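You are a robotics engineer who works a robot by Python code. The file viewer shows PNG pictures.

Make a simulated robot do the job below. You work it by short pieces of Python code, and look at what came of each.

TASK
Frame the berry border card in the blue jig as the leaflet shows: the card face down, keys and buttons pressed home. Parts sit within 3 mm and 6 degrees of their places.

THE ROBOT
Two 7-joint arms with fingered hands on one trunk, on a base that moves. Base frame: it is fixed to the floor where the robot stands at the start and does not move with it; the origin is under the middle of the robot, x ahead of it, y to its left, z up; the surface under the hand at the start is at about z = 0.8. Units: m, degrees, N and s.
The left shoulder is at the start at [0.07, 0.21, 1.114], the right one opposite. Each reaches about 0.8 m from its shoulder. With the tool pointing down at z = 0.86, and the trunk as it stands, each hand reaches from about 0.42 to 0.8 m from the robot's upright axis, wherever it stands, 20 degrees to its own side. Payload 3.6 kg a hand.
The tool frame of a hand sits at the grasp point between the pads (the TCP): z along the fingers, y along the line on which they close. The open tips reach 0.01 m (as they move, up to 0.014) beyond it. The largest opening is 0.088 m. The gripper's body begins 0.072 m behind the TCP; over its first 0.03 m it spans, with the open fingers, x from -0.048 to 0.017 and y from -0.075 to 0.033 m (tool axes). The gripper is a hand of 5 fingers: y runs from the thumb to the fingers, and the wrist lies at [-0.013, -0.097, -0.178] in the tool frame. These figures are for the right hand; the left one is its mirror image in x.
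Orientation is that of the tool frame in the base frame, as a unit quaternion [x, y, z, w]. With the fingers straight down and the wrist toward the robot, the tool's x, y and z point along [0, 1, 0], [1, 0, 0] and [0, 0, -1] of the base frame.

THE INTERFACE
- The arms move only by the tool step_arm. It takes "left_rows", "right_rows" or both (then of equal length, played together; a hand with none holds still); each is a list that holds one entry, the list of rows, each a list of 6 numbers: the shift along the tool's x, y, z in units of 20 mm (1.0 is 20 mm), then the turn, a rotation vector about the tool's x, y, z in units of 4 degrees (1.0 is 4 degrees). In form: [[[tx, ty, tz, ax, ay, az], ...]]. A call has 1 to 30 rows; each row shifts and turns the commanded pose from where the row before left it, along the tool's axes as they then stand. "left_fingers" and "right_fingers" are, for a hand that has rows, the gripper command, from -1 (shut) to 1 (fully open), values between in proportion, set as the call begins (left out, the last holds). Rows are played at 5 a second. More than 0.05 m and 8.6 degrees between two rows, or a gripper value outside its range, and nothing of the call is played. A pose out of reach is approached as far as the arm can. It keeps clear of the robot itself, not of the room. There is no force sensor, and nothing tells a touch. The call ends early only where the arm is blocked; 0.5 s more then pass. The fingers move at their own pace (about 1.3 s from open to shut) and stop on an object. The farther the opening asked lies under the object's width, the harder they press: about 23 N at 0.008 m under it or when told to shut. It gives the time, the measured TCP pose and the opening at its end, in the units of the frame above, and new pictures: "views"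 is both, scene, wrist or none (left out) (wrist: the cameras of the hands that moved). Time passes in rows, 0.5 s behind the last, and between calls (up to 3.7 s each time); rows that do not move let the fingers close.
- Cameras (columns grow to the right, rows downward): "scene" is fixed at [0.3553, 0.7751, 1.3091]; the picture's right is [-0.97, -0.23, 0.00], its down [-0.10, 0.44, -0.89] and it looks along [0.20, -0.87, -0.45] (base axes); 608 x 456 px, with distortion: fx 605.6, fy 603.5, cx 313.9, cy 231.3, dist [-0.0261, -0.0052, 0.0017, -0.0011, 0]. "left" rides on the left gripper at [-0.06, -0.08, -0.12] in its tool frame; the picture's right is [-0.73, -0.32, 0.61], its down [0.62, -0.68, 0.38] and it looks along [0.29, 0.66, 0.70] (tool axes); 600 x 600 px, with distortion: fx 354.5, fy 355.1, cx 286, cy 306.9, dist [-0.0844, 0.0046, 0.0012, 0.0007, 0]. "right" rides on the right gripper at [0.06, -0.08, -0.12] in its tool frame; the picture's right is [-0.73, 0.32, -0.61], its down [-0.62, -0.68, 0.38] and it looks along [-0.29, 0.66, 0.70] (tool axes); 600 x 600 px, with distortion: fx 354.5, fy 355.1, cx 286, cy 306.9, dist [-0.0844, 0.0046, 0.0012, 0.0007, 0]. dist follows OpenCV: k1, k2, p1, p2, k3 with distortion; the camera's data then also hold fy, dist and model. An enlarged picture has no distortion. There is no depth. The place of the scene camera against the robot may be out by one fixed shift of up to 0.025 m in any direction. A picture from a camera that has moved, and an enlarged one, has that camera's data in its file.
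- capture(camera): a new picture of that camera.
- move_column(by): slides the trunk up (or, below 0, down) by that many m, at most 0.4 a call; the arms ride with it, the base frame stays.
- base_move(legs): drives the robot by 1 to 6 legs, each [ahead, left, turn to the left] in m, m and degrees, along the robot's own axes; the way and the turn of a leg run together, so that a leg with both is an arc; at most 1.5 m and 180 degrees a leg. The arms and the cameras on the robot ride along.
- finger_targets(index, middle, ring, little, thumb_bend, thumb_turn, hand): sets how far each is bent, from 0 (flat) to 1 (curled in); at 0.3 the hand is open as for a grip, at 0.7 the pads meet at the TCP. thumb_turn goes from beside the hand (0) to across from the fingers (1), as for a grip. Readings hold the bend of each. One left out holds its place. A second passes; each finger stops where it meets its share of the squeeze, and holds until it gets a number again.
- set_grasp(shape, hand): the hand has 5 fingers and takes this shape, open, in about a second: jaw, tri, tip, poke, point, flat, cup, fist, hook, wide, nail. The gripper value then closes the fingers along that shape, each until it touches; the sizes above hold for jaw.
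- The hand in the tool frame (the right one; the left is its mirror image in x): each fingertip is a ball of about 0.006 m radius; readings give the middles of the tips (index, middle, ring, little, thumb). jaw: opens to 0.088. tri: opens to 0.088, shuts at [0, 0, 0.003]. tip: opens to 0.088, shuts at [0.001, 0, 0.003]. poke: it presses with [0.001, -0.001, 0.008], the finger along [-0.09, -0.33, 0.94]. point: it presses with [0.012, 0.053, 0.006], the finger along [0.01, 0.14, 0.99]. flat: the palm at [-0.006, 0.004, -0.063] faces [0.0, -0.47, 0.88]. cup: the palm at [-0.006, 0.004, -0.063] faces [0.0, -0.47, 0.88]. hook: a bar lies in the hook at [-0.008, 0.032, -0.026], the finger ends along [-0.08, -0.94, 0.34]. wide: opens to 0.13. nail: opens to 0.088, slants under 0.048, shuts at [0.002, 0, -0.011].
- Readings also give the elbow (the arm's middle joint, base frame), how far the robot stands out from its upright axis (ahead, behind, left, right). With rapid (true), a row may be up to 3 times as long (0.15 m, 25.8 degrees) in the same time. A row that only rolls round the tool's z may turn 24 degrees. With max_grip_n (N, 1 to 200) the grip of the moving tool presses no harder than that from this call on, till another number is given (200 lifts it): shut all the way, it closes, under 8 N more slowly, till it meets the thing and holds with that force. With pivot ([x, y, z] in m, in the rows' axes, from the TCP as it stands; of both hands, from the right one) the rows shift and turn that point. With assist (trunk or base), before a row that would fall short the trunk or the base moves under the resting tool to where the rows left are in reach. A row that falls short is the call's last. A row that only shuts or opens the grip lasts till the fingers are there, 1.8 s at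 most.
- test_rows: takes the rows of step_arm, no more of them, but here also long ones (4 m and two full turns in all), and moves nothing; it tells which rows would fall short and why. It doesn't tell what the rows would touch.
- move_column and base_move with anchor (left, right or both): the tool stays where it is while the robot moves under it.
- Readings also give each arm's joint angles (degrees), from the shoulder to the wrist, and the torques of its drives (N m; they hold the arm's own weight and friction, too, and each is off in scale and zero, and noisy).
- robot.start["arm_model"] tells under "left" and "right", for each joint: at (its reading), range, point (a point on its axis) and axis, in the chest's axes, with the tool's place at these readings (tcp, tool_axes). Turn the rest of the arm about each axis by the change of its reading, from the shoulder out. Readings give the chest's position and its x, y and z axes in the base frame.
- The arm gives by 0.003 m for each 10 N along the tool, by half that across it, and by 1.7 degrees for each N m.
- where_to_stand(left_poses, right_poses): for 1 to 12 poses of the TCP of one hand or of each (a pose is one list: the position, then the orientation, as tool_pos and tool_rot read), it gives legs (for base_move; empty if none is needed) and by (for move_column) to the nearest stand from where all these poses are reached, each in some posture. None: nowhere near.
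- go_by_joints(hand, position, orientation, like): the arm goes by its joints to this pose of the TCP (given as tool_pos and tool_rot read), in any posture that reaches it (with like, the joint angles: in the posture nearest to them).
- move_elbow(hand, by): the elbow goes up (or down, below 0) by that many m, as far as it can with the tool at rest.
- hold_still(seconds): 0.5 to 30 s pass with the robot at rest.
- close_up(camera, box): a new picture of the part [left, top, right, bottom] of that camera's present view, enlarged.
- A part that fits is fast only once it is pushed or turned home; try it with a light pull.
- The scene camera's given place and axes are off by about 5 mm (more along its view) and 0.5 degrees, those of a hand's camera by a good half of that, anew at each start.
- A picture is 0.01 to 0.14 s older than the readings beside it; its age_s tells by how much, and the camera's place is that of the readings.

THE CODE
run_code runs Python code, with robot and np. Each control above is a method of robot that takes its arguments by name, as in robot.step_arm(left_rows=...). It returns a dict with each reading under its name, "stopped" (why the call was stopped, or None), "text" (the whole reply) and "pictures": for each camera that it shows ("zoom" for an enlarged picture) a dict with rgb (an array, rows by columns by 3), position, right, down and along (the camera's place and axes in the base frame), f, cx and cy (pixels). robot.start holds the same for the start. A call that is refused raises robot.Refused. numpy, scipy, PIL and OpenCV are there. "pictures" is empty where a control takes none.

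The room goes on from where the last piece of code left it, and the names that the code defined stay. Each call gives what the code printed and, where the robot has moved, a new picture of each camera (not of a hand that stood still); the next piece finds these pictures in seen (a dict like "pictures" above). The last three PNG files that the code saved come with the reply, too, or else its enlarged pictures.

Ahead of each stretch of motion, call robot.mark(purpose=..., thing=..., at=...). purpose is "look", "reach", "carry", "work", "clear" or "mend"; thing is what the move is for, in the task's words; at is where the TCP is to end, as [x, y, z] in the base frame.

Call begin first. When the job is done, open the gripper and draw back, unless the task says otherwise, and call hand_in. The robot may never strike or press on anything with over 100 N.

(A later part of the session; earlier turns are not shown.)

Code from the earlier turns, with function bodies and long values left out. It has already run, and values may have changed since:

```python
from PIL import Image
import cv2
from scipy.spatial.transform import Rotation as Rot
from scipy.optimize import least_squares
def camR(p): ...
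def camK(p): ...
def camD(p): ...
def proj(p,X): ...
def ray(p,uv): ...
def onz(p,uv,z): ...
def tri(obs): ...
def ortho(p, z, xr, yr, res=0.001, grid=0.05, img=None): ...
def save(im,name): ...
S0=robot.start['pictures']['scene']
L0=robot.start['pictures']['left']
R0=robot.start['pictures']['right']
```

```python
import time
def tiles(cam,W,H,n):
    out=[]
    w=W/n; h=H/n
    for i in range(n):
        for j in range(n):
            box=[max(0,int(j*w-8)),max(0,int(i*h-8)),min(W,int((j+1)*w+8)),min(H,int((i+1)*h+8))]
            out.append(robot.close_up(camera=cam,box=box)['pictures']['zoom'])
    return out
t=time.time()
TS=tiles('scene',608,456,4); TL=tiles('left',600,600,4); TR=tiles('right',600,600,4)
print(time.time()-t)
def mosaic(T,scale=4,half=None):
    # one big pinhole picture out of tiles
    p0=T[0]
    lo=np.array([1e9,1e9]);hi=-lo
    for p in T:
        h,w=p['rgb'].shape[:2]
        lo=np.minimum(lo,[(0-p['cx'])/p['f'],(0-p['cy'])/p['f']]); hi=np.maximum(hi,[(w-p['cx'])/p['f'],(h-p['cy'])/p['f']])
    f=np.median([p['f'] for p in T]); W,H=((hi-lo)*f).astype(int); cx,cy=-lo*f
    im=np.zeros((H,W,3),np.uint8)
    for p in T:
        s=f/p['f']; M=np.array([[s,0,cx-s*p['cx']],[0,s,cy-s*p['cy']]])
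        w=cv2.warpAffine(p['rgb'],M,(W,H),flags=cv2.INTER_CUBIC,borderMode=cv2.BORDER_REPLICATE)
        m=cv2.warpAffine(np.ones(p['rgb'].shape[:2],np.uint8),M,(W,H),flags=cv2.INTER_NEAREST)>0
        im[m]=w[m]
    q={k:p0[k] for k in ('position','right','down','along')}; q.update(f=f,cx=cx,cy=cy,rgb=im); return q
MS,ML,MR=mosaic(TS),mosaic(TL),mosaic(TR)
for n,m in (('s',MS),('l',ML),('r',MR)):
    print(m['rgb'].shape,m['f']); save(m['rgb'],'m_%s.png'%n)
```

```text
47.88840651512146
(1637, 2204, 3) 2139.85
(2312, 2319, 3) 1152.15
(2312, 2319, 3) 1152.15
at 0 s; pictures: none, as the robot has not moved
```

View /workdir/runs/start0/m_s.png

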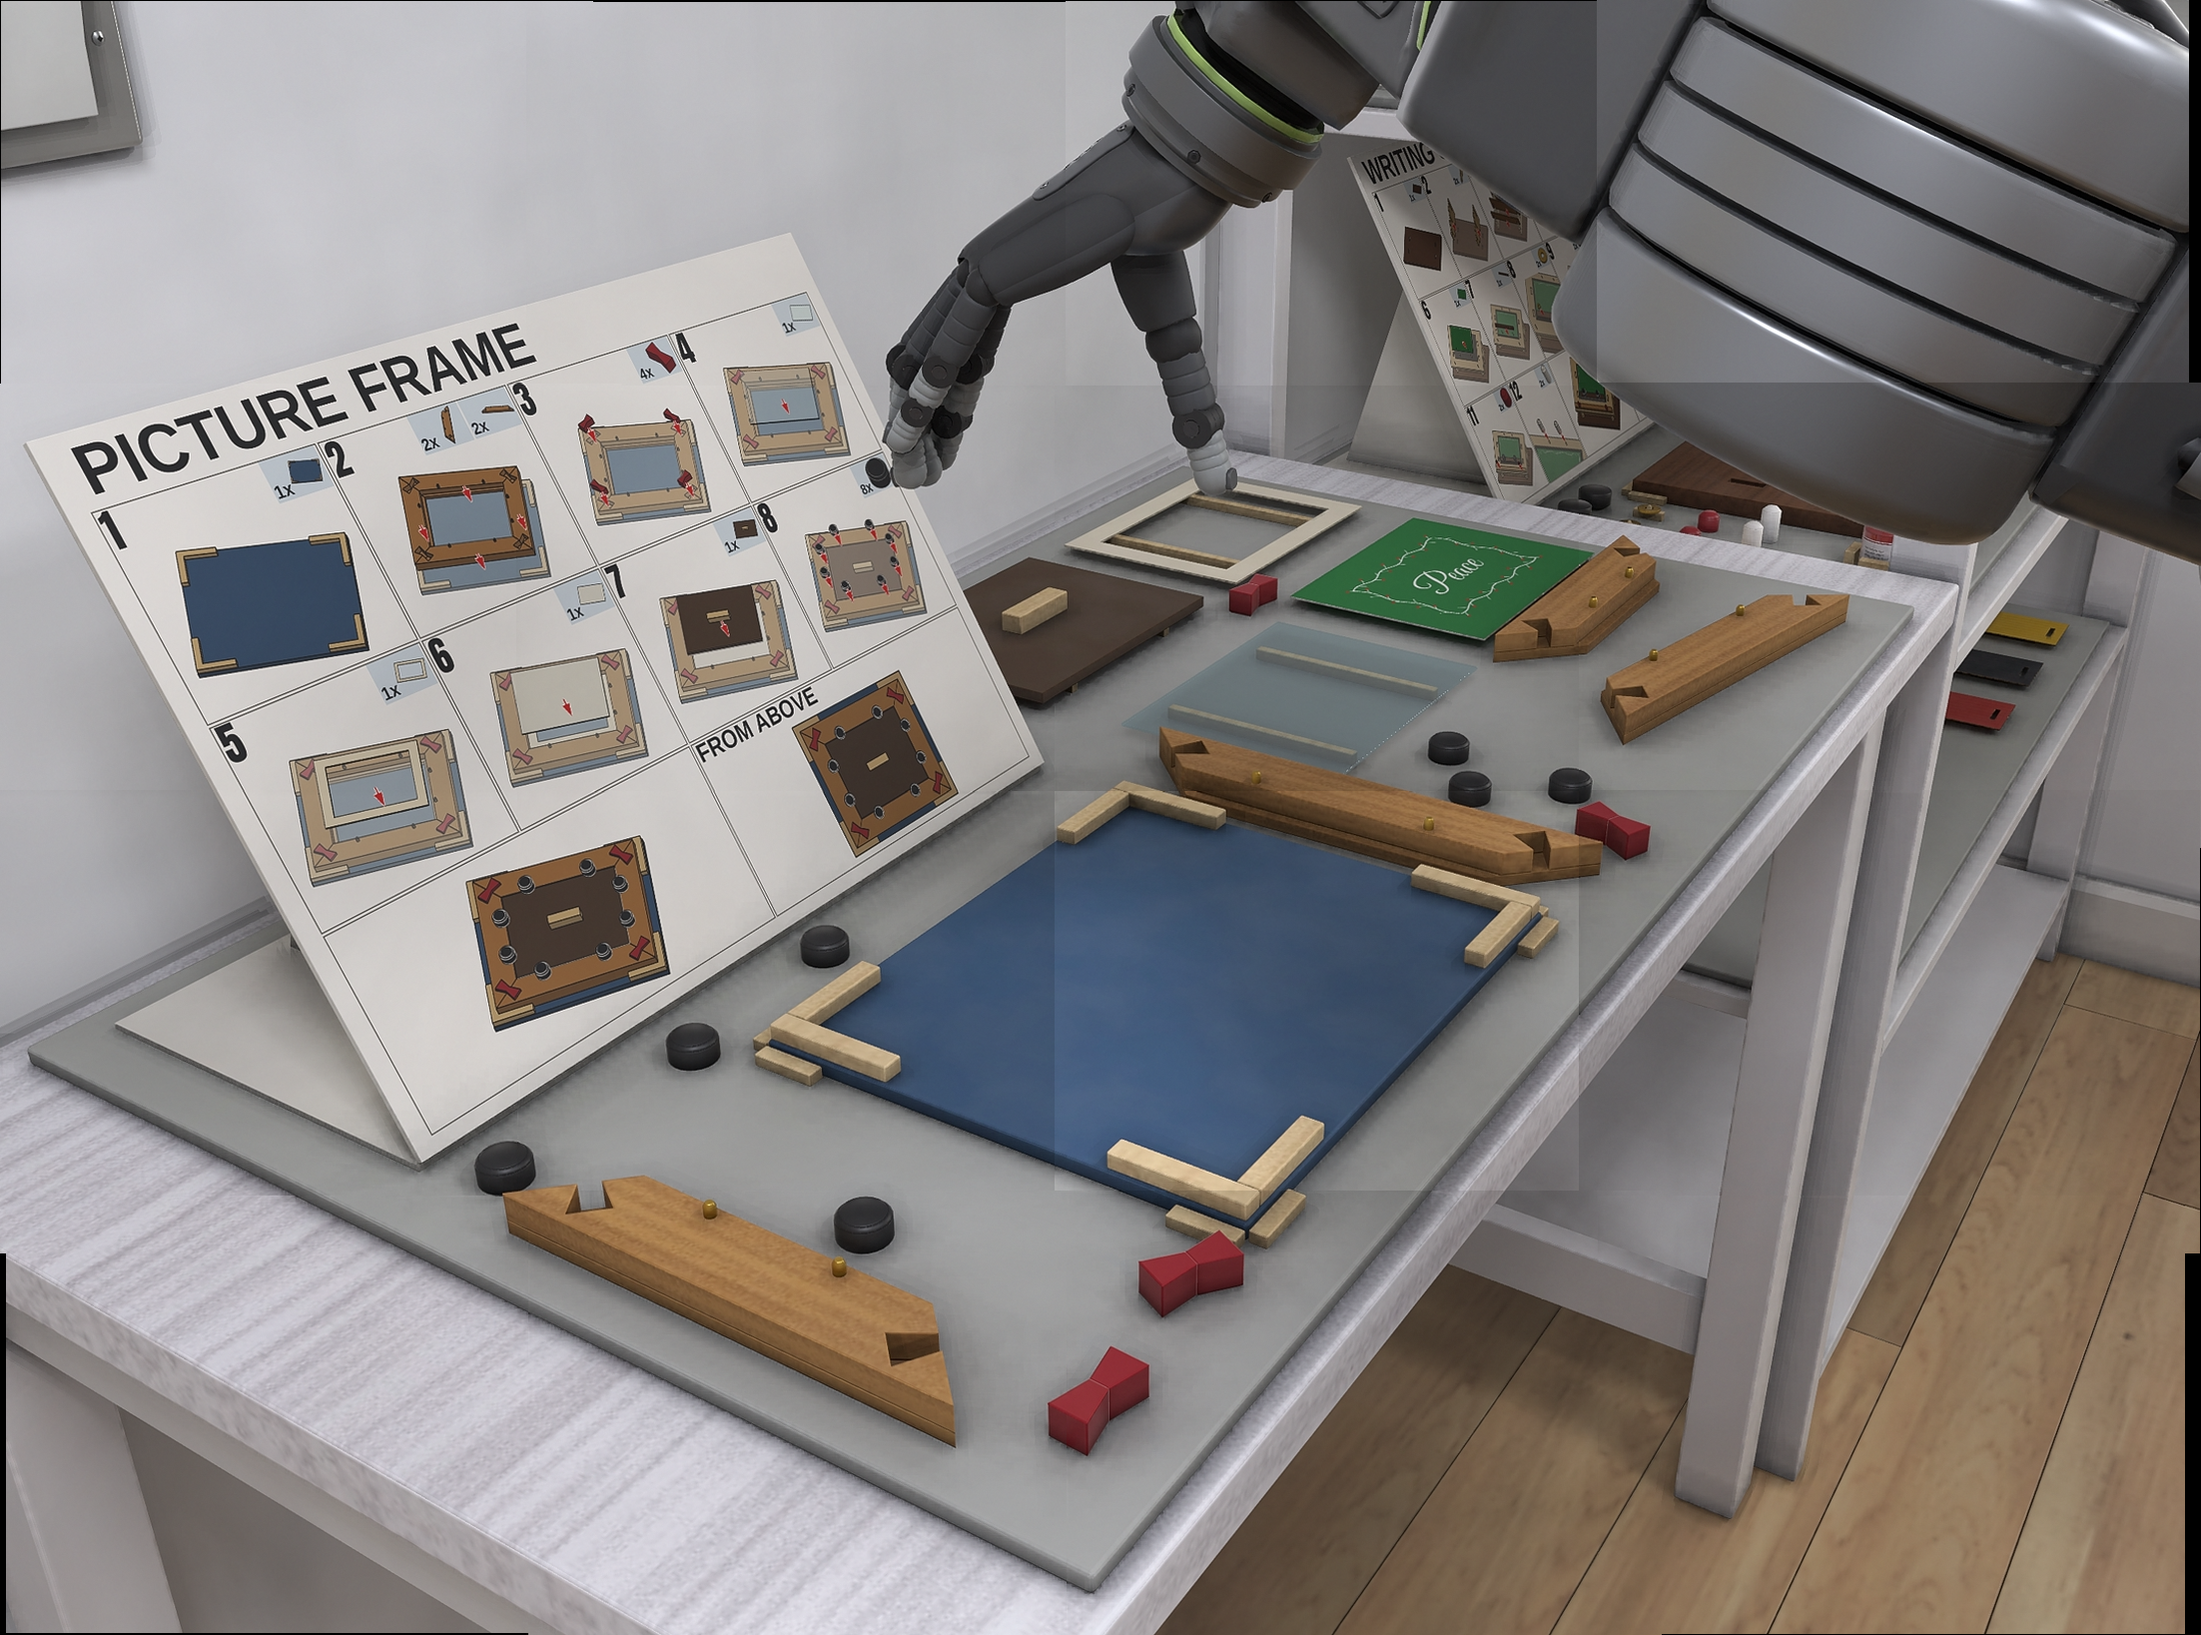

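View /workdir/runs/start0/m_r.png

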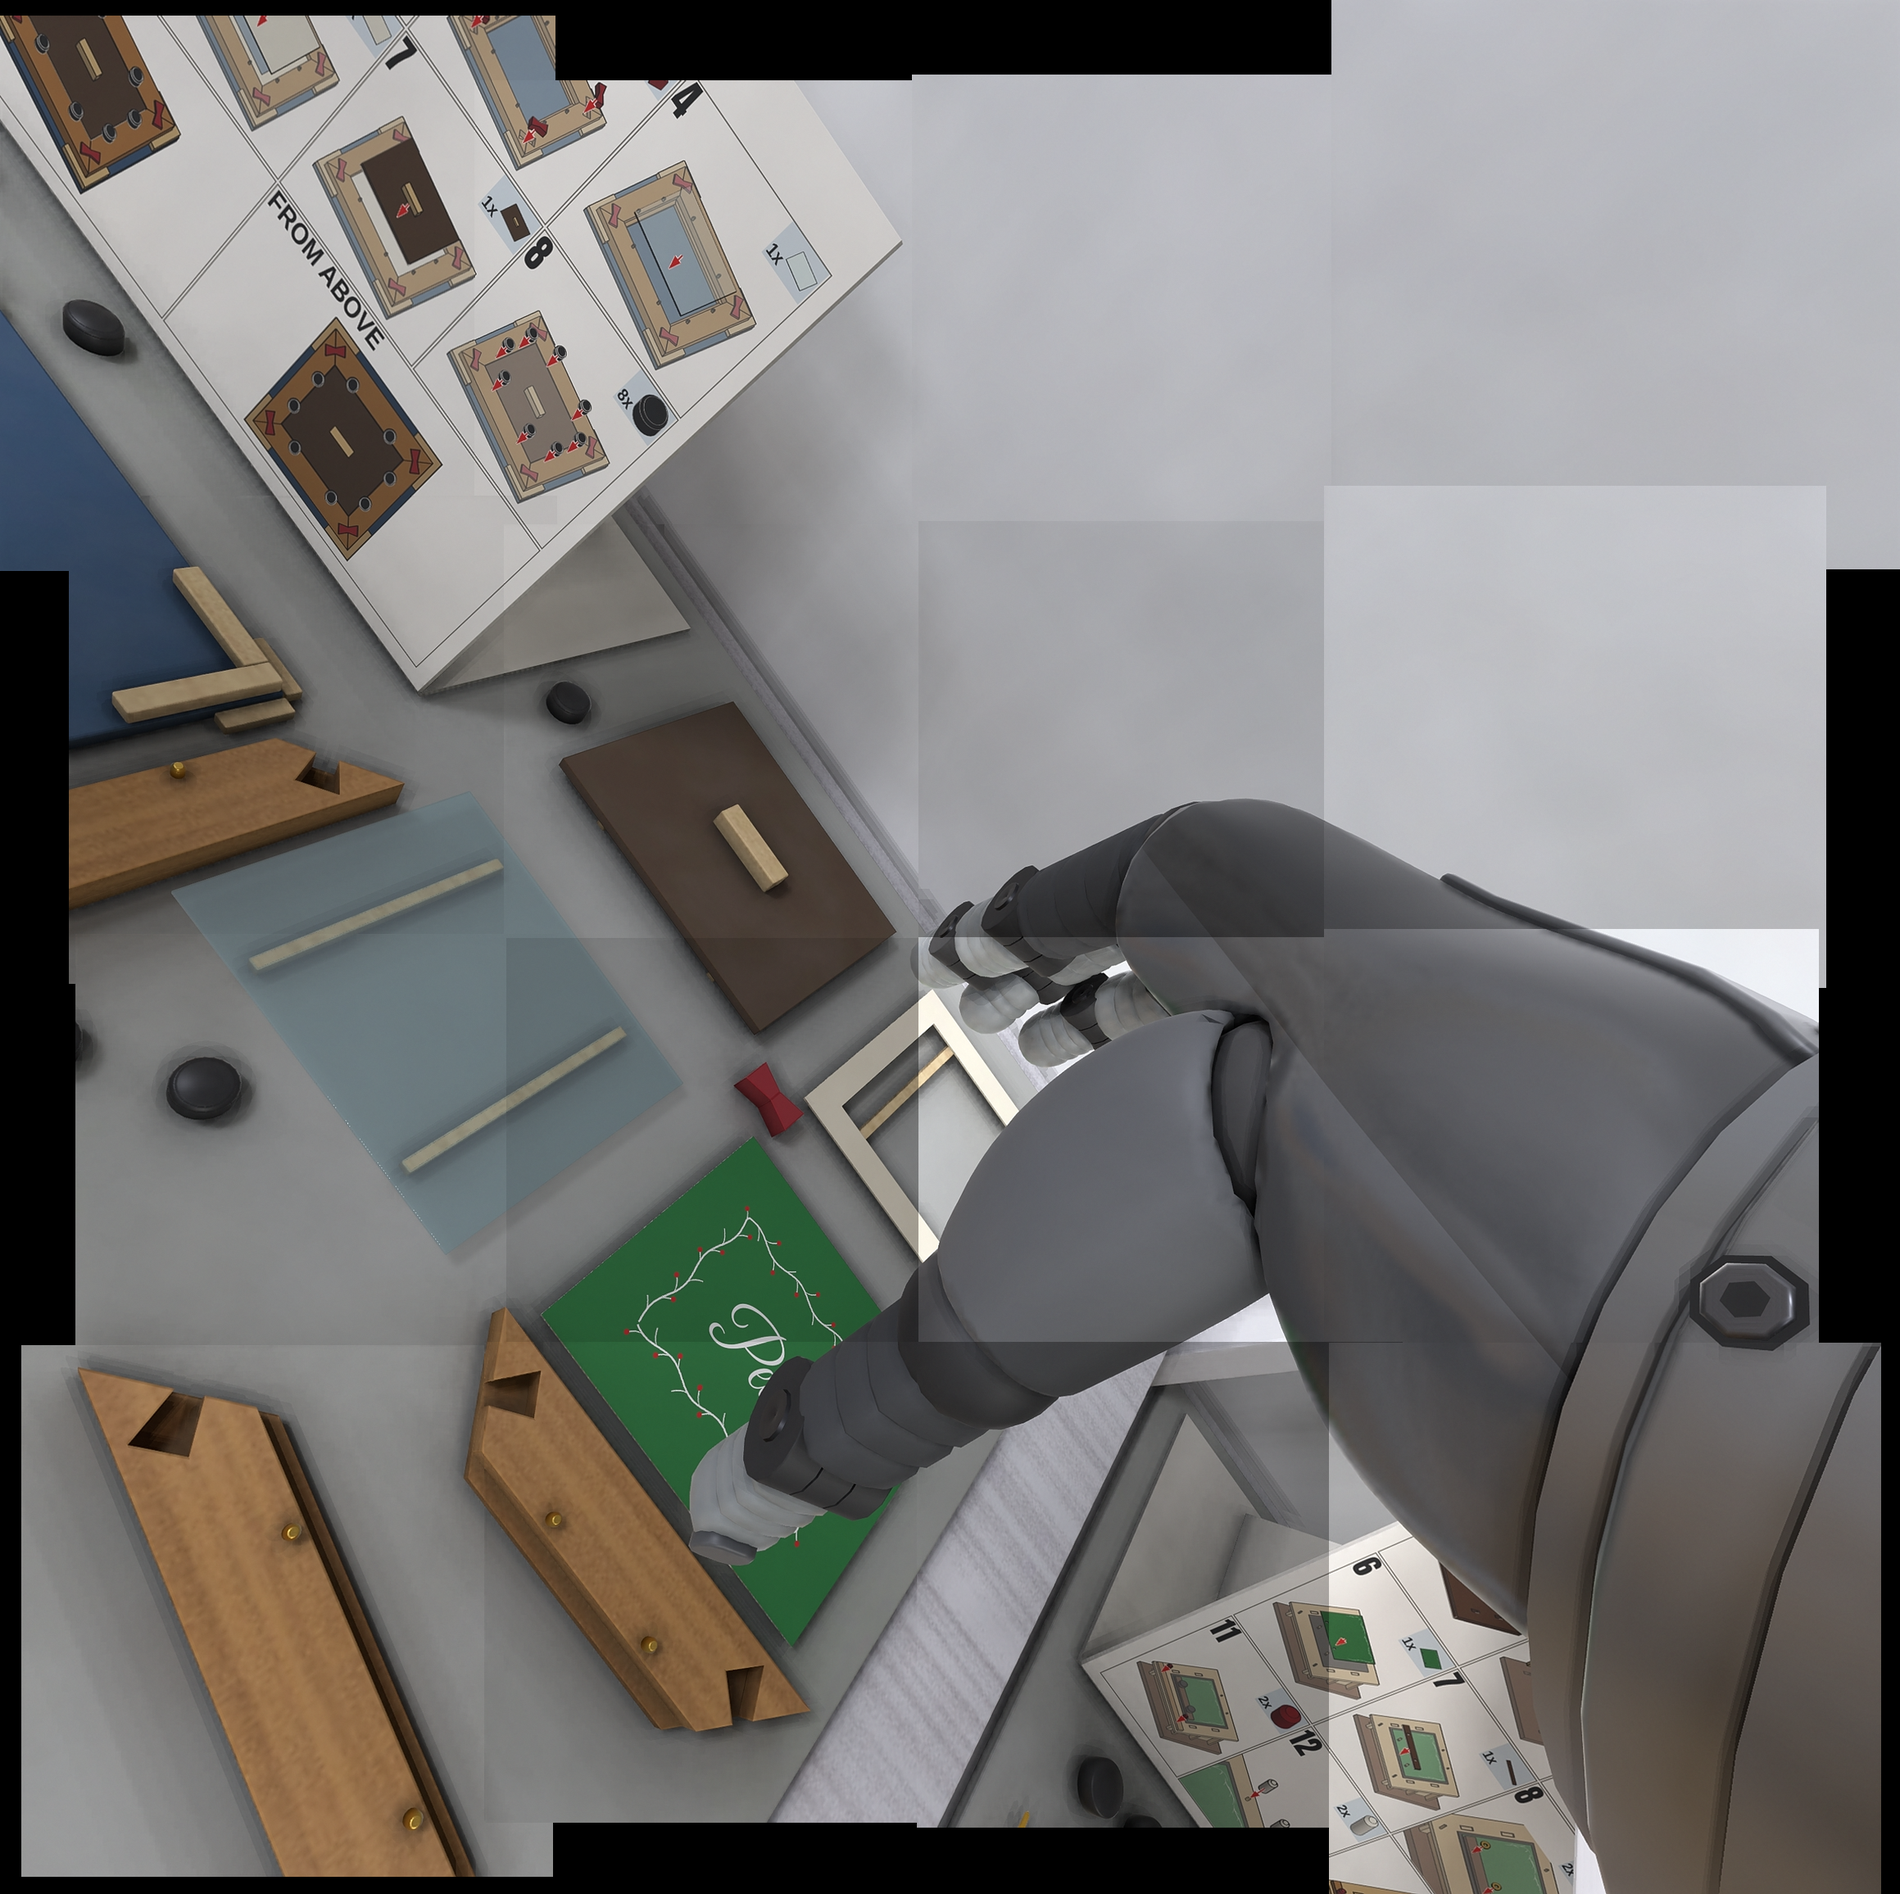

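View /workdir/runs/start0/m_l.png

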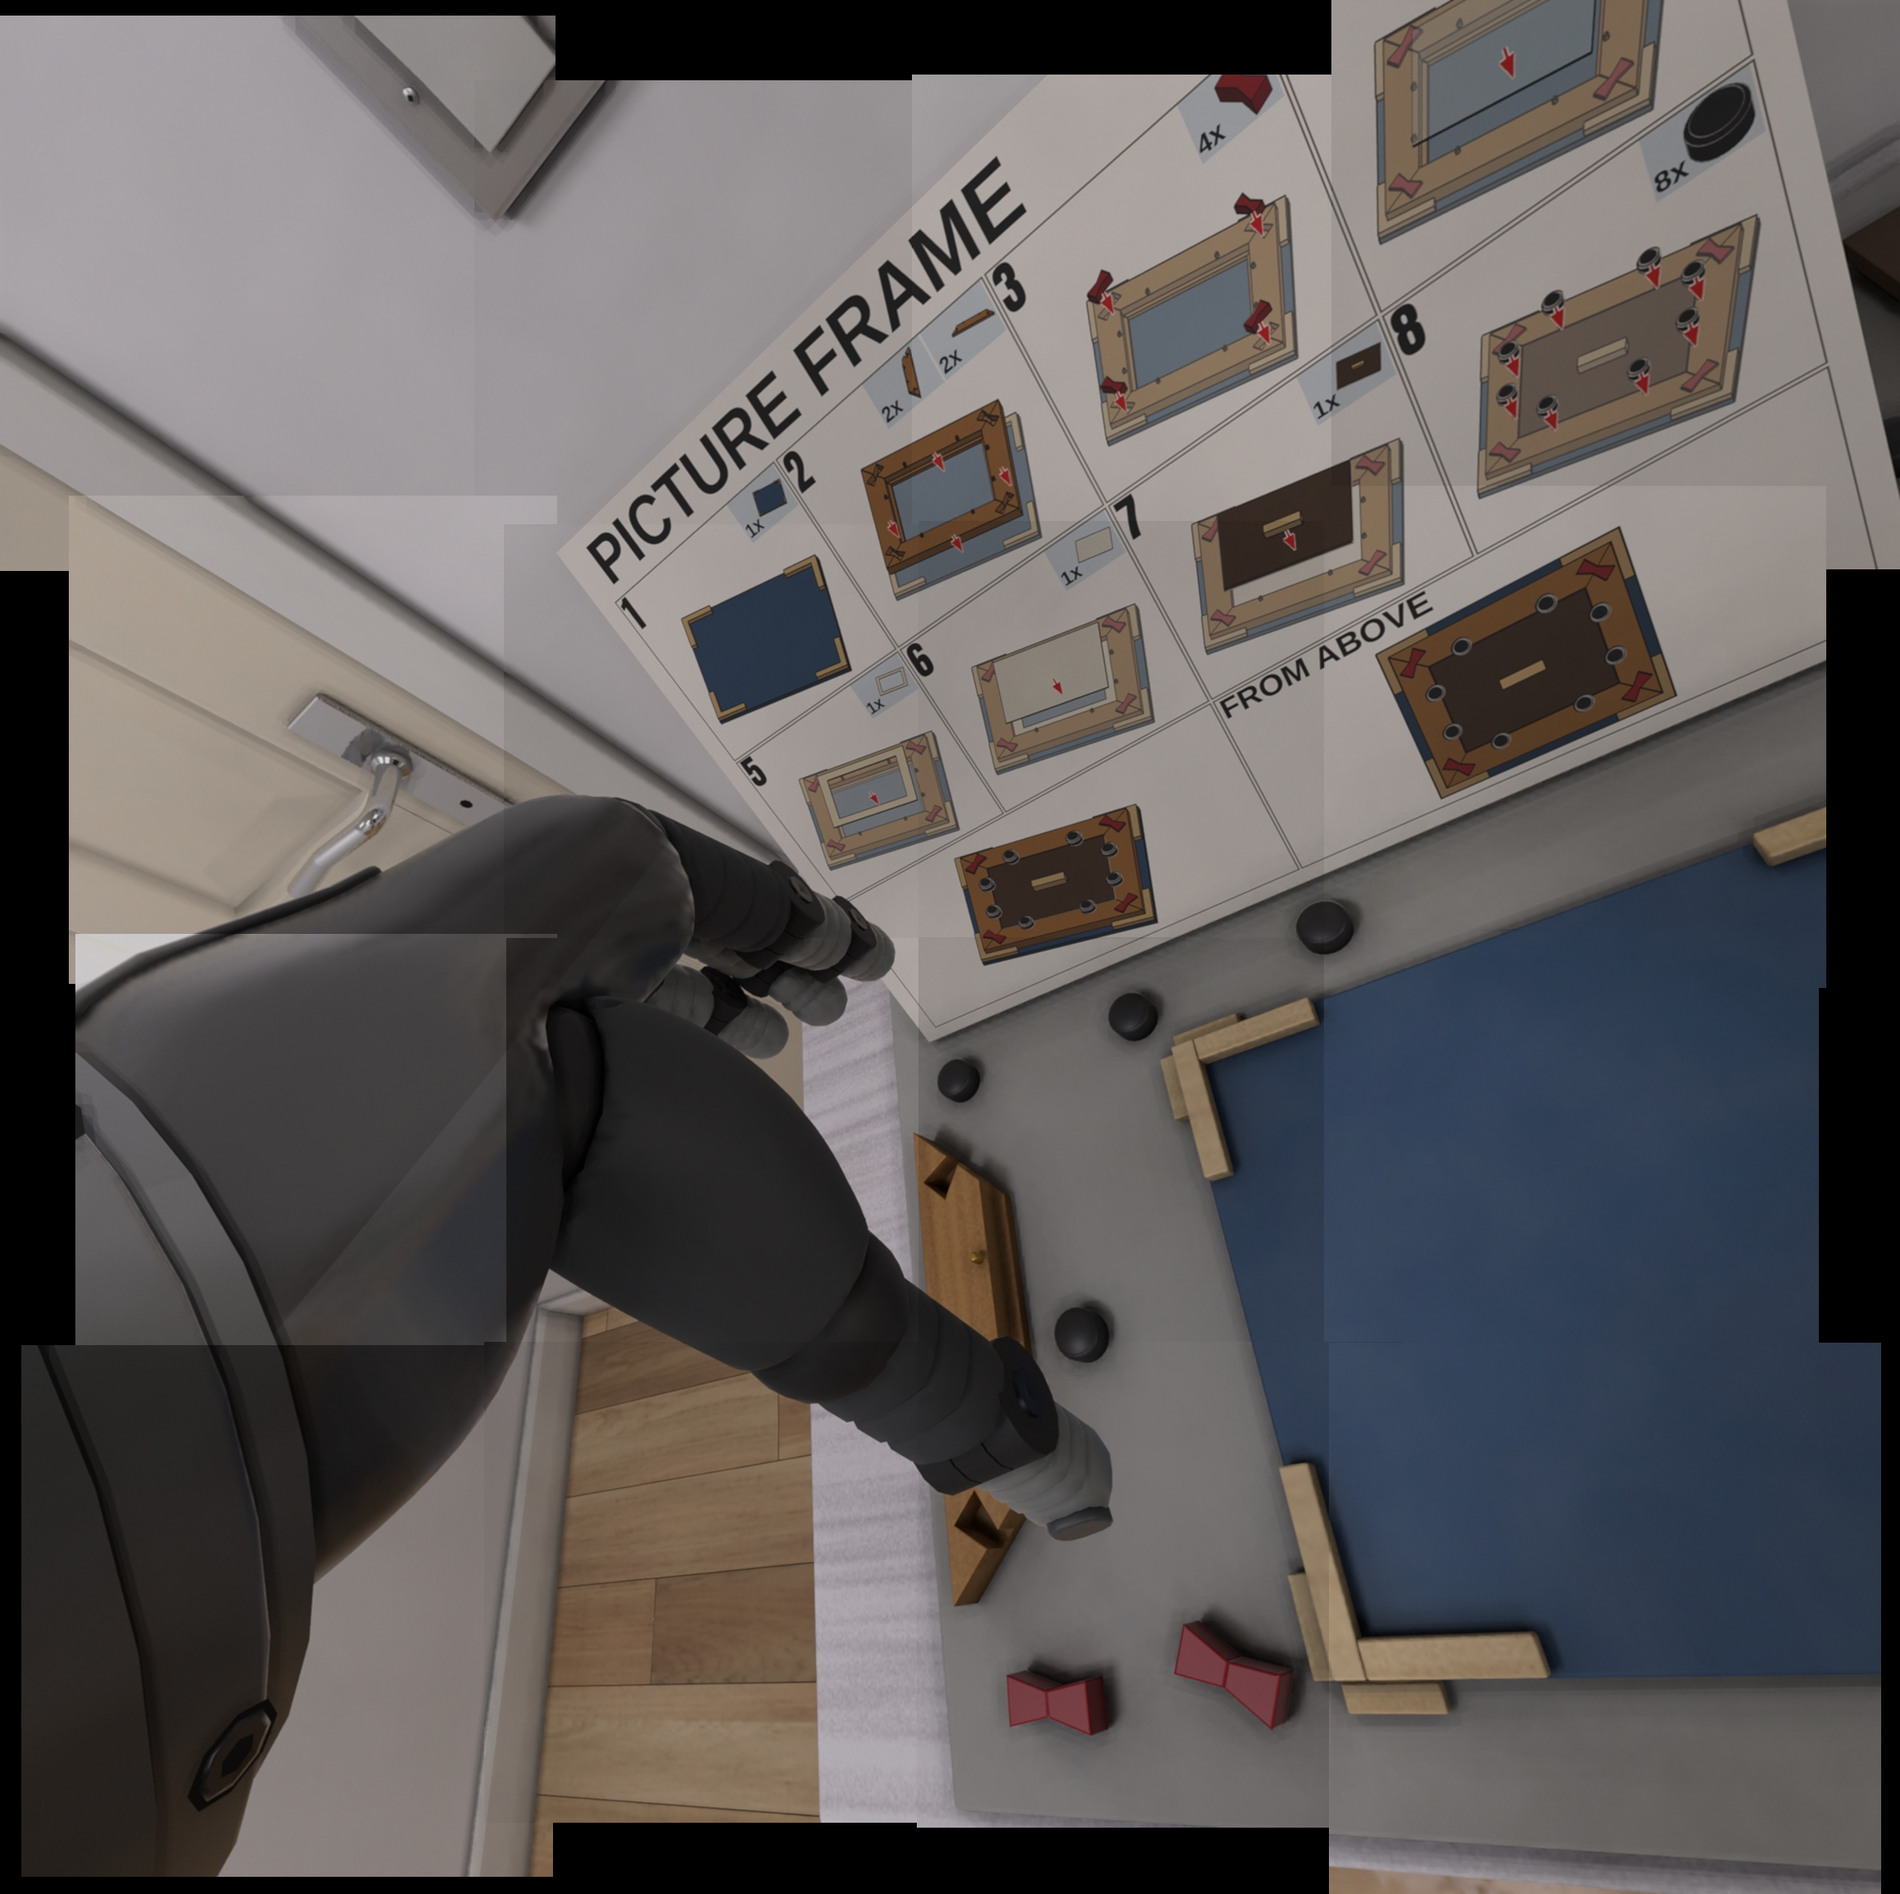

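```python
k=2319/1932
def kk(u): return ((u[0]+0.5)*k-0.5,(u[1]+0.5)*k-0.5)
P0={
'lf_tr':dict(S=(792,234),R=(917,246)),
'lf_br':dict(S=(1043,764),R=(425,702)),
'lf_itr':dict(S=(808,293),R=(845,281)),
'bk_fr':dict(S=(1204,597),R=(773,1047)),
'bk_br':dict(S=(1029,559),R=(911,946)),
'bk_fl':dict(S=(1040,699),R=(571,772)),
'gl_br':dict(S=(1281,622),R=(693,1101)),
'gl_fr':dict(S=(1481,668),R=(456,1274)),
'gl_bl':dict(S=(1123,724),R=(478,805)),
'cd_bl':dict(S=(1294,599),R=(767,1157)),
'cd_fl':dict(S=(1490,640),R=(550,1336)),
'cd_fr':dict(S=(1596,553),R=(806,1674)),
'mt_bl':dict(S=(1066,546),R=(948,1007)),
'mt_fl':dict(S=(1238,583),R=(819,1117)),
'pB1':dict(S=(1259,775),R=(181,780)),
'pD1':dict(S=(1656,653),R=(297,1558)),
'pD2':dict(S=(1743,608),R=(421,1852)),
'pC1':dict(S=(1596,600),R=(565,1546)),
'pC2':dict(S=(1632,570),R=(662,1673)),
'tB1':dict(S=(1162,730),R=(411,797)),
'tD1':dict(S=(1627,717),R=(80,1391)),
'tC1':dict(S=(1497,638),R=(514,1329)),
'tC2':dict(S=(1625,537),R=(822,1740)),
'lf_tl':dict(S=(24,443),L=(566,562)),
'lf_bl':dict(S=(423,1163),L=(945,1058)),
'lf_itl':dict(S=(92,513),L=(626,612)),
'lf_ibl':dict(S=(433,1136),L=(951,1043)),
'kA1':dict(S=(1050,1405),L=(1024,1703)),
'kA2':dict(S=(1088,1426),L=(1027,1755)),
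'kA3':dict(S=(1150,1367),L=(1110,1764)),
'kA4':dict(S=(1114,1349),L=(1103,1707)),
'kB1':dict(S=(1141,1263),L=(1204,1653)),
'kB2':dict(S=(1164,1287),L=(1195,1702)),
'kB3':dict(S=(1245,1254),L=(1294,1758)),
'kB4':dict(S=(1223,1233),L=(1302,1699)),
'tA1':dict(S=(504,1195),L=(930,1153)),
'tA2':dict(S=(956,1412),L=(971,1632)),
'pA1':dict(S=(711,1207),L=(992,1277)),
'fa_tl':dict(S=(794,722),L=(1399,665),R=(343,323)),
'fa_tr':dict(S=(902,671),L=(1647,536),R=(449,472)),
'fa_br':dict(S=(959,795),L=(1705,707),R=(353,570)),
'fa_bl':dict(S=(857,858),L=(1466,812),R=(249,426)),
'x48':dict(S=(753,507),L=(1406,319),R=(554,232)),
'x37':dict(S=(697,746),L=(1233,714),R=(282,185)),
'xb':dict(S=(776,917),L=(1322,883),R=(166,323)),
'x8b':dict(S=(833,669),L=(1500,565),R=(419,372)),
'x8r':dict(S=(958,608),L=(1858,372),R=(549,559)),
'x4r':dict(S=(884,452),L=(1783,59),R=(691,427)),
}
M0=dict(S=MS,L=ML,R=MR)
OB={n:{c:(uv if c=='S' else kk(uv)) for c,uv in d.items()} for n,d in P0.items()}
def crops(items,name,r=30,z=3,cols=10):
    ims=[]
    for lab,im,uv in items:
        M=np.array([[z,0,-(uv[0])*z+r*z],[0,z,-(uv[1])*z+r*z]],float)
        c=cv2.warpAffine(im,M,(2*r*z,2*r*z),flags=cv2.INTER_CUBIC)
        cv2.circle(c,(r*z,r*z),2,(0,255,255),-1); cv2.putText(c,lab,(2,12),0,0.45,(255,255,0),1); ims.append(c)
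    while len(ims)%cols: ims.append(np.zeros_like(ims[0]))
    save(np.vstack([np.hstack(ims[i:i+cols]) for i in range(0,len(ims),cols)]),name)
crops([(n+c,M0[c]['rgb'],uv) for n,d in OB.items() for c,uv in d.items()],'c.png',r=16,z=4,cols=12)
def adj(p,d):
    q=dict(p); Rm=Rot.from_rotvec(d[3:]).as_matrix()
    q['position']=np.array(p['position'])+d[:3]
    for a in ('right','down','along'): q[a]=Rm@np.array(p[a])
    return q
names=list(OB)
X0=np.array([tri([(M0[c],uv) for c,uv in OB[n].items()])[0] for n in names])
def resid(x):
    C={c:adj(M0[c],x[6*i:6*i+6]) for i,c in enumerate('SLR')}
    X=x[18:].reshape(-1,3); r=[]
    for i,n in enumerate(names):
        for c,uv in OB[n].items(): r+=list((proj(C[c],X[i])[0]-uv)/1.0)
    r+=list(x[0:3]/0.015)+list(x[3:6]/np.radians(0.4))
    for o in (6,12): r+=list(x[o:o+3]/0.002)+list(x[o+3:o+6]/np.radians(0.25))
    return np.array(r)
sol=least_squares(resid,np.r_[np.zeros(18),X0.ravel()],loss='soft_l1',x_scale=0.001)
for i,c in enumerate('SLR'): print(c,sol.x[6*i:6*i+3],np.degrees(sol.x[6*i+3:6*i+6]))
C0={c:adj(M0[c],sol.x[6*i:6*i+6]) for i,c in enumerate('SLR')}
XW=dict(zip(names,sol.x[18:].reshape(-1,3)))
for n in names: print(n,XW[n],[round(float(np.linalg.norm(proj(C0[c],XW[n])[0]-uv)),1) for c,uv in OB[n].items()])
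```

```text
S [-0.0003  0.0176 -0.0077] [0.4136 0.1896 0.1807]
L [-0.0004 -0.0004  0.0001] [-0.0065  0.0012 -0.575 ]
R [0.0005 0.0002 0.0001] [-0.07   -0.0734  0.1577]
lf_tr [ 0.78   -0.2497  1.0701] [0.2, 0.1]
lf_br [ 0.6375 -0.2     0.8085] [0.8, 0.6]
lf_itr [ 0.7677 -0.2357  1.0436] [0.3, 0.2]
bk_fr [ 0.5988 -0.4374  0.8181] [0.5, 0.3]
bk_br [ 0.7249 -0.4808  0.8173] [0.5, 0.4]
bk_fl [ 0.6584 -0.2698  0.8142] [0.8, 0.6]
gl_br [ 0.5468 -0.4177  0.814 ] [0.1, 0.1]
gl_fr [ 0.4229 -0.3754  0.8136] [2.5, 0.5]
gl_bl [ 0.6062 -0.2519  0.8124] [0.5, 0.4]
cd_bl [ 0.5477 -0.4657  0.8115] [1.7, 0.8]
cd_fl [ 0.422  -0.4203  0.8134] [3.3, 0.6]
cd_fr [ 0.3644 -0.5873  0.8143] [0.4, 0.2]
mt_bl [ 0.7112 -0.5239  0.8121] [0.0, 0.0]
mt_fl [ 0.5854 -0.4802  0.8129] [0.2, 0.2]
pB1 [ 0.5173 -0.1774  0.8266] [0.1, 0.0]
pD1 [ 0.3235 -0.3866  0.8279] [0.2, 0.1]
pD2 [ 0.2741 -0.469   0.8288] [0.4, 0.1]
pC1 [ 0.3607 -0.4634  0.8281] [0.1, 0.0]
pC2 [ 0.341  -0.5195  0.829 ] [0.1, 0.0]
tB1 [ 0.5804 -0.2324  0.8206] [0.5, 0.3]
tD1 [ 0.336  -0.3045  0.8222] [1.7, 0.3]
tC1 [ 0.4153 -0.4051  0.8211] [0.0, 0.0]
tC2 [ 0.3466 -0.5993  0.8228] [0.7, 0.3]
lf_tl [0.9202 0.1505 1.0691] [0.0, 0.0]
lf_bl [0.7762 0.1986 0.8078] [0.5, 0.6]
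lf_itl [0.9016 0.1465 1.0426] [0.2, 0.2]
lf_ibl [0.7764 0.1891 0.8139] [0.7, 0.9]
kA1 [0.5023 0.2815 0.817 ] [0.3, 0.2]
kA2 [0.488  0.2878 0.8168] [0.3, 0.2]
kA3 [0.4747 0.2562 0.8169] [0.8, 0.5]
kA4 [0.4896 0.2503 0.8168] [2.6, 0.8]
kB1 [0.4897 0.2049 0.8175] [0.7, 0.4]
kB2 [0.4789 0.2158 0.8175] [0.7, 0.4]
kB3 [0.4548 0.1918 0.8179] [0.4, 0.2]
kB4 [0.4667 0.1806 0.8166] [4.4, 0.6]
tA1 [0.7259 0.2244 0.8198] [1.4, 1.9]
tA2 [0.531  0.2931 0.8184] [1.2, 0.8]
pA1 [0.6469 0.2182 0.8241] [0.2, 0.2]
fa_tl [ 0.7237 -0.0708  0.878 ] [6.2, 0.9, 0.8]
fa_tr [ 0.6964 -0.1477  0.8781] [1.3, 0.6, 0.4]
fa_br [ 0.6645 -0.1368  0.818 ] [0.6, 0.6, 0.5]
fa_bl [ 0.6914 -0.0594  0.8181] [0.2, 0.3, 0.3]
x48 [ 0.7589 -0.1267  0.9675] [2.7, 0.9, 0.9]
x37 [ 0.7495 -0.0162  0.891 ] [3.3, 0.6, 0.9]
xb [ 0.7097 -0.0015  0.8151] [0.7, 1.0, 0.4]
x8b [ 0.7177 -0.1115  0.8919] [1.1, 0.9, 0.3]
x8r [ 0.6844 -0.2068  0.8907] [0.1, 0.3, 0.5]
x4r [ 0.7264 -0.2216  0.9673] [0.5, 0.2, 0.3]
at 0 s; pictures: c.png
```

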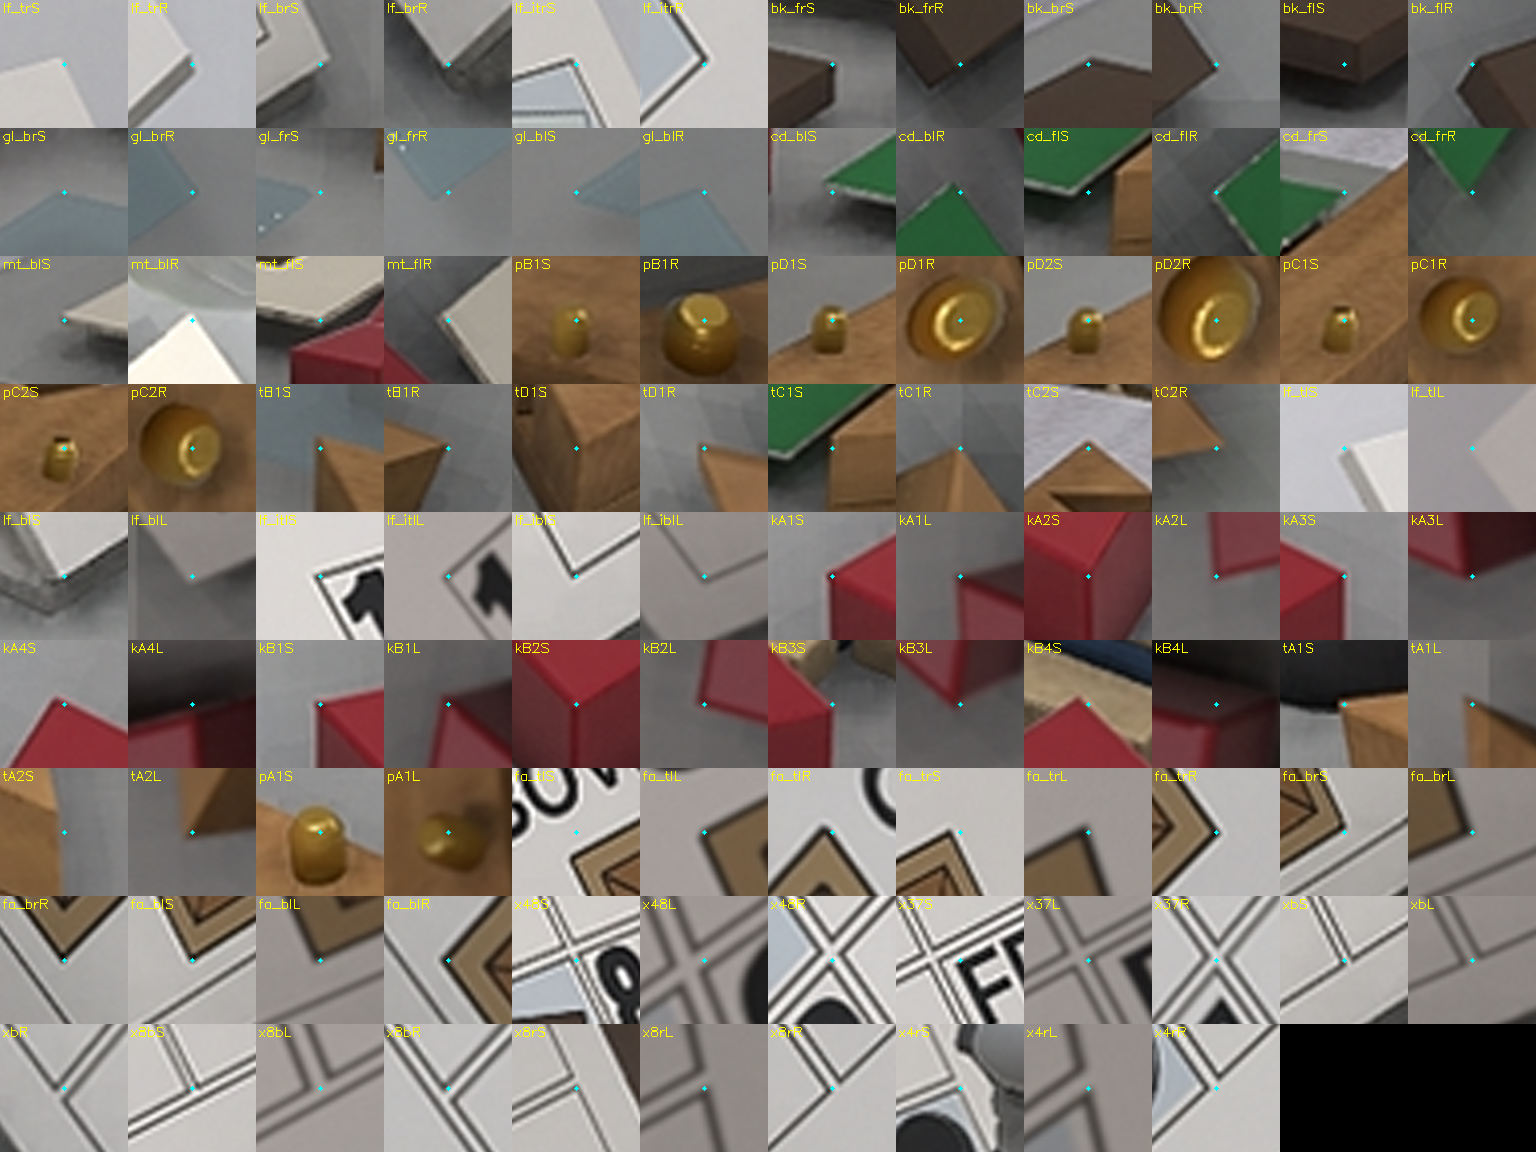

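```python
def sh(n,c,dx,dy): OB[n][c]=(OB[n][c][0]+dx,OB[n][c][1]+dy)
for n in ('bk_fl','bk_fr','gl_fr','lf_tl','lf_br','lf_bl','tD1','pB1','pD1','pD2','pC1','pC2','pA1'): OB.pop(n,None)
sh('fa_tl','S',-1.2,6.5); sh('fa_tl','R',-1.7,-1.7); sh('fa_tr','S',-2.5,0); sh('fa_tr','L',0,-1.5); sh('fa_br','L',-1,0); sh('fa_bl','L',-1,0); sh('fa_bl','R',-1,0)
sh('kA4','L',0.7,3.5); sh('kA4','S',-1.5,-1); sh('kB4','L',0,4.5); sh('kB4','S',-1.5,-1); sh('kB3','L',-1.2,0); sh('kB2','L',-1,0); sh('kA3','S',-0.7,-0.5)
sh('x48','S',-1.5,-3.5); sh('x37','S',-1.8,-3.5); sh('x37','R',0,-1.5); sh('x37','L',-1,0); sh('x48','R',0,-1); sh('x8b','L',-1.5,-0.5); sh('xb','L',-1,0);sh('x8b','R',0.5,1)
sh('tA1','S',-1,0); sh('tA1','L',-1.5,-1.5); sh('tA2','S',-2,-5); sh('tA2','L',-2,1)
sh('cd_bl','S',-1.5,-3.5); sh('cd_bl','R',-1.5,-2); sh('cd_fl','S',-3.5,0); sh('bk_br','S',0,-1.2); sh('bk_br','R',0,1); sh('tB1','S',0,-2.5); sh('tC1','S',0,-2); sh('tC2','S',0,-1.5); sh('tC2','R',1.5,-0.7)
sh('mt_bl','R',0,-1.5); sh('mt_fl','R',-2,-1.5); sh('mt_fl','S',1,-1);sh('gl_br','R',1,0);sh('gl_bl','R',-1.5,-0.5)
names=list(OB)
groups=[['tA1','tA2','tB1','tC1','tC2'],['kA1','kA2','kA3','kA4','kB1','kB2','kB3','kB4'],['gl_br','gl_bl'],['cd_bl','cd_fl','cd_fr'],['mt_bl','mt_fl'],['fa_tl','fa_tr'],['fa_bl','fa_br'],['lf_itl','lf_itr'],['lf_ibl','xb'],['x37','x8b','x8r'],['x48','x4r']]
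def resid(x):
    C={c:adj(M0[c],x[6*i:6*i+6]) for i,c in enumerate('SLR')}
    X=x[18:].reshape(-1,3); r=[]
    for i,n in enumerate(names):
        for c,uv in OB[n].items(): r+=list((proj(C[c],X[i])[0]-uv)/1.0)
    for g in groups:
        z=np.array([X[names.index(n),2] for n in g]); r+=list((z-z.mean())/0.0002)
    r+=list(x[0:3]/0.015)+list(x[3:6]/np.radians(0.4))
    for o in (6,12): r+=list(x[o:o+3]/0.002)+list(x[o+3:o+6]/np.radians(0.25))
    return np.array(r)
X0=np.array([XW[n] for n in names])
sol=least_squares(resid,np.r_[sol.x[:18],X0.ravel()],loss='soft_l1',x_scale=0.001)
for i,c in enumerate('SLR'): print(c,sol.x[6*i:6*i+3],np.degrees(sol.x[6*i+3:6*i+6]))
C0={c:adj(M0[c],sol.x[6*i:6*i+6]) for i,c in enumerate('SLR')}
XW=dict(zip(names,sol.x[18:].reshape(-1,3)))
for n in names: print(n,XW[n],[round(float(np.linalg.norm(proj(C0[c],XW[n])[0]-uv)),1) for c,uv in OB[n].items()])
TH=np.radians(-19.2)
def Rz(t): return np.array([[np.cos(t),-np.sin(t),0],[np.sin(t),np.cos(t),0],[0,0,1.]])
RT=Rz(TH)
def W(P): return np.array(P,float)@RT.T
def T(P): return np.array(P,float)@RT
def orthoT(p,z,ar,br,res=0.0005,grid=0.02,gain=1.0):
    xs=np.arange(ar[1],ar[0],-res); ys=np.arange(br[1],br[0],-res)
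    Xg,Yg=np.meshgrid(xs,ys,indexing='ij')
    uv=proj(p,W(np.c_[Xg.ravel(),Yg.ravel(),np.full(Xg.size,z)])).astype(np.float32)
    im=cv2.remap(p['rgb'],uv[:,0].reshape(Xg.shape),uv[:,1].reshape(Xg.shape),cv2.INTER_CUBIC)
    im=np.ascontiguousarray(np.clip(im*float(gain),0,255).astype(np.uint8))
    if grid:
        for x in np.arange(np.ceil(ar[0]/grid)*grid,ar[1],grid):
            r=int(round((ar[1]-x)/res)); cv2.putText(im,'%d'%round(x*1000),(1,r+4),0,0.35,(255,255,0),1)
            for y in np.arange(np.ceil(br[0]/grid)*grid,br[1],grid):
                c=int(round((br[1]-y)/res)); cv2.drawMarker(im,(c,r),(0,255,255),cv2.MARKER_CROSS,4,1)
        for y in np.arange(np.ceil(br[0]/grid)*grid,br[1],grid):
            c=int(round((br[1]-y)/res)); cv2.putText(im,'%d'%round(y*1000),(c-12,10),0,0.35,(255,255,0),1)
    return im
save(orthoT(C0['S'],0.8205,(0.32,0.72),(-0.5,0.52),0.0006),'o_s.png')
save(orthoT(C0['R'],0.8135,(0.36,0.88),(-0.5,0.12),0.0005),'o_r.png')
```

```text
S [-0.0028  0.018  -0.0089] [ 0.4855 -0.0536  0.1858]
L [-0.0006 -0.0003  0.0005] [ 0.0975  0.0794 -0.6532]
R [ 0.0007  0.0001 -0.0004] [-0.0424  0.015   0.1112]
lf_tr [ 0.7791 -0.2502  1.0692] [0.3, 0.2]
lf_itr [ 0.767  -0.2362  1.0427] [0.1, 0.0]
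bk_br [ 0.7247 -0.4815  0.8159] [0.5, 0.4]
gl_br [ 0.5475 -0.4186  0.8112] [1.0, 0.6]
gl_bl [ 0.6059 -0.2514  0.8111] [0.6, 0.5]
cd_bl [ 0.5477 -0.4648  0.8108] [0.8, 0.2]
cd_fl [ 0.4222 -0.4207  0.8108] [0.9, 0.3]
cd_fr [ 0.3642 -0.589   0.8108] [0.4, 0.1]
mt_bl [ 0.711  -0.5234  0.8115] [1.1, 0.2]
mt_fl [ 0.5849 -0.4794  0.8116] [0.7, 0.3]
tB1 [ 0.5801 -0.2326  0.8198] [0.3, 0.2]
tC1 [ 0.4151 -0.4052  0.8197] [0.2, 0.1]
tC2 [ 0.3465 -0.6013  0.8198] [0.5, 0.2]
lf_itl [0.9011 0.1462 1.0427] [0.1, 0.1]
lf_ibl [0.7763 0.1897 0.8137] [1.0, 1.0]
kA1 [0.502  0.2831 0.8165] [0.4, 0.3]
kA2 [0.4876 0.2895 0.8165] [0.5, 0.3]
kA3 [0.4743 0.2578 0.8165] [1.0, 0.7]
kA4 [0.4886 0.252  0.8165] [0.1, 0.1]
kB1 [0.4893 0.2064 0.8165] [0.5, 0.3]
kB2 [0.4786 0.2175 0.8166] [0.5, 0.3]
kB3 [0.4544 0.1936 0.8166] [1.1, 0.4]
kB4 [0.4654 0.1824 0.8165] [0.8, 0.4]
tA1 [0.7262 0.2255 0.8197] [0.4, 0.5]
tA2 [0.5308 0.2945 0.8197] [0.3, 0.2]
fa_tl [ 0.7237 -0.0705  0.8769] [0.3, 0.3, 0.3]
fa_tr [ 0.6966 -0.1481  0.8769] [0.6, 0.5, 0.6]
fa_br [ 0.6645 -0.1368  0.8167] [1.0, 0.3, 0.2]
fa_bl [ 0.6914 -0.0591  0.8168] [0.3, 0.1, 0.1]
x48 [ 0.7589 -0.1271  0.9668] [2.1, 0.7, 1.2]
x37 [ 0.7497 -0.0162  0.8904] [3.2, 1.5, 0.9]
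xb [ 0.71   -0.0013  0.8137] [0.4, 0.6, 0.3]
x8b [ 0.7182 -0.1118  0.8904] [1.1, 0.2, 0.1]
x8r [ 0.6838 -0.2069  0.8901] [1.3, 0.3, 1.0]
x4r [ 0.726  -0.2218  0.9666] [0.9, 0.3, 0.7]
at 0 s; pictures: o_s.png, o_r.png
```

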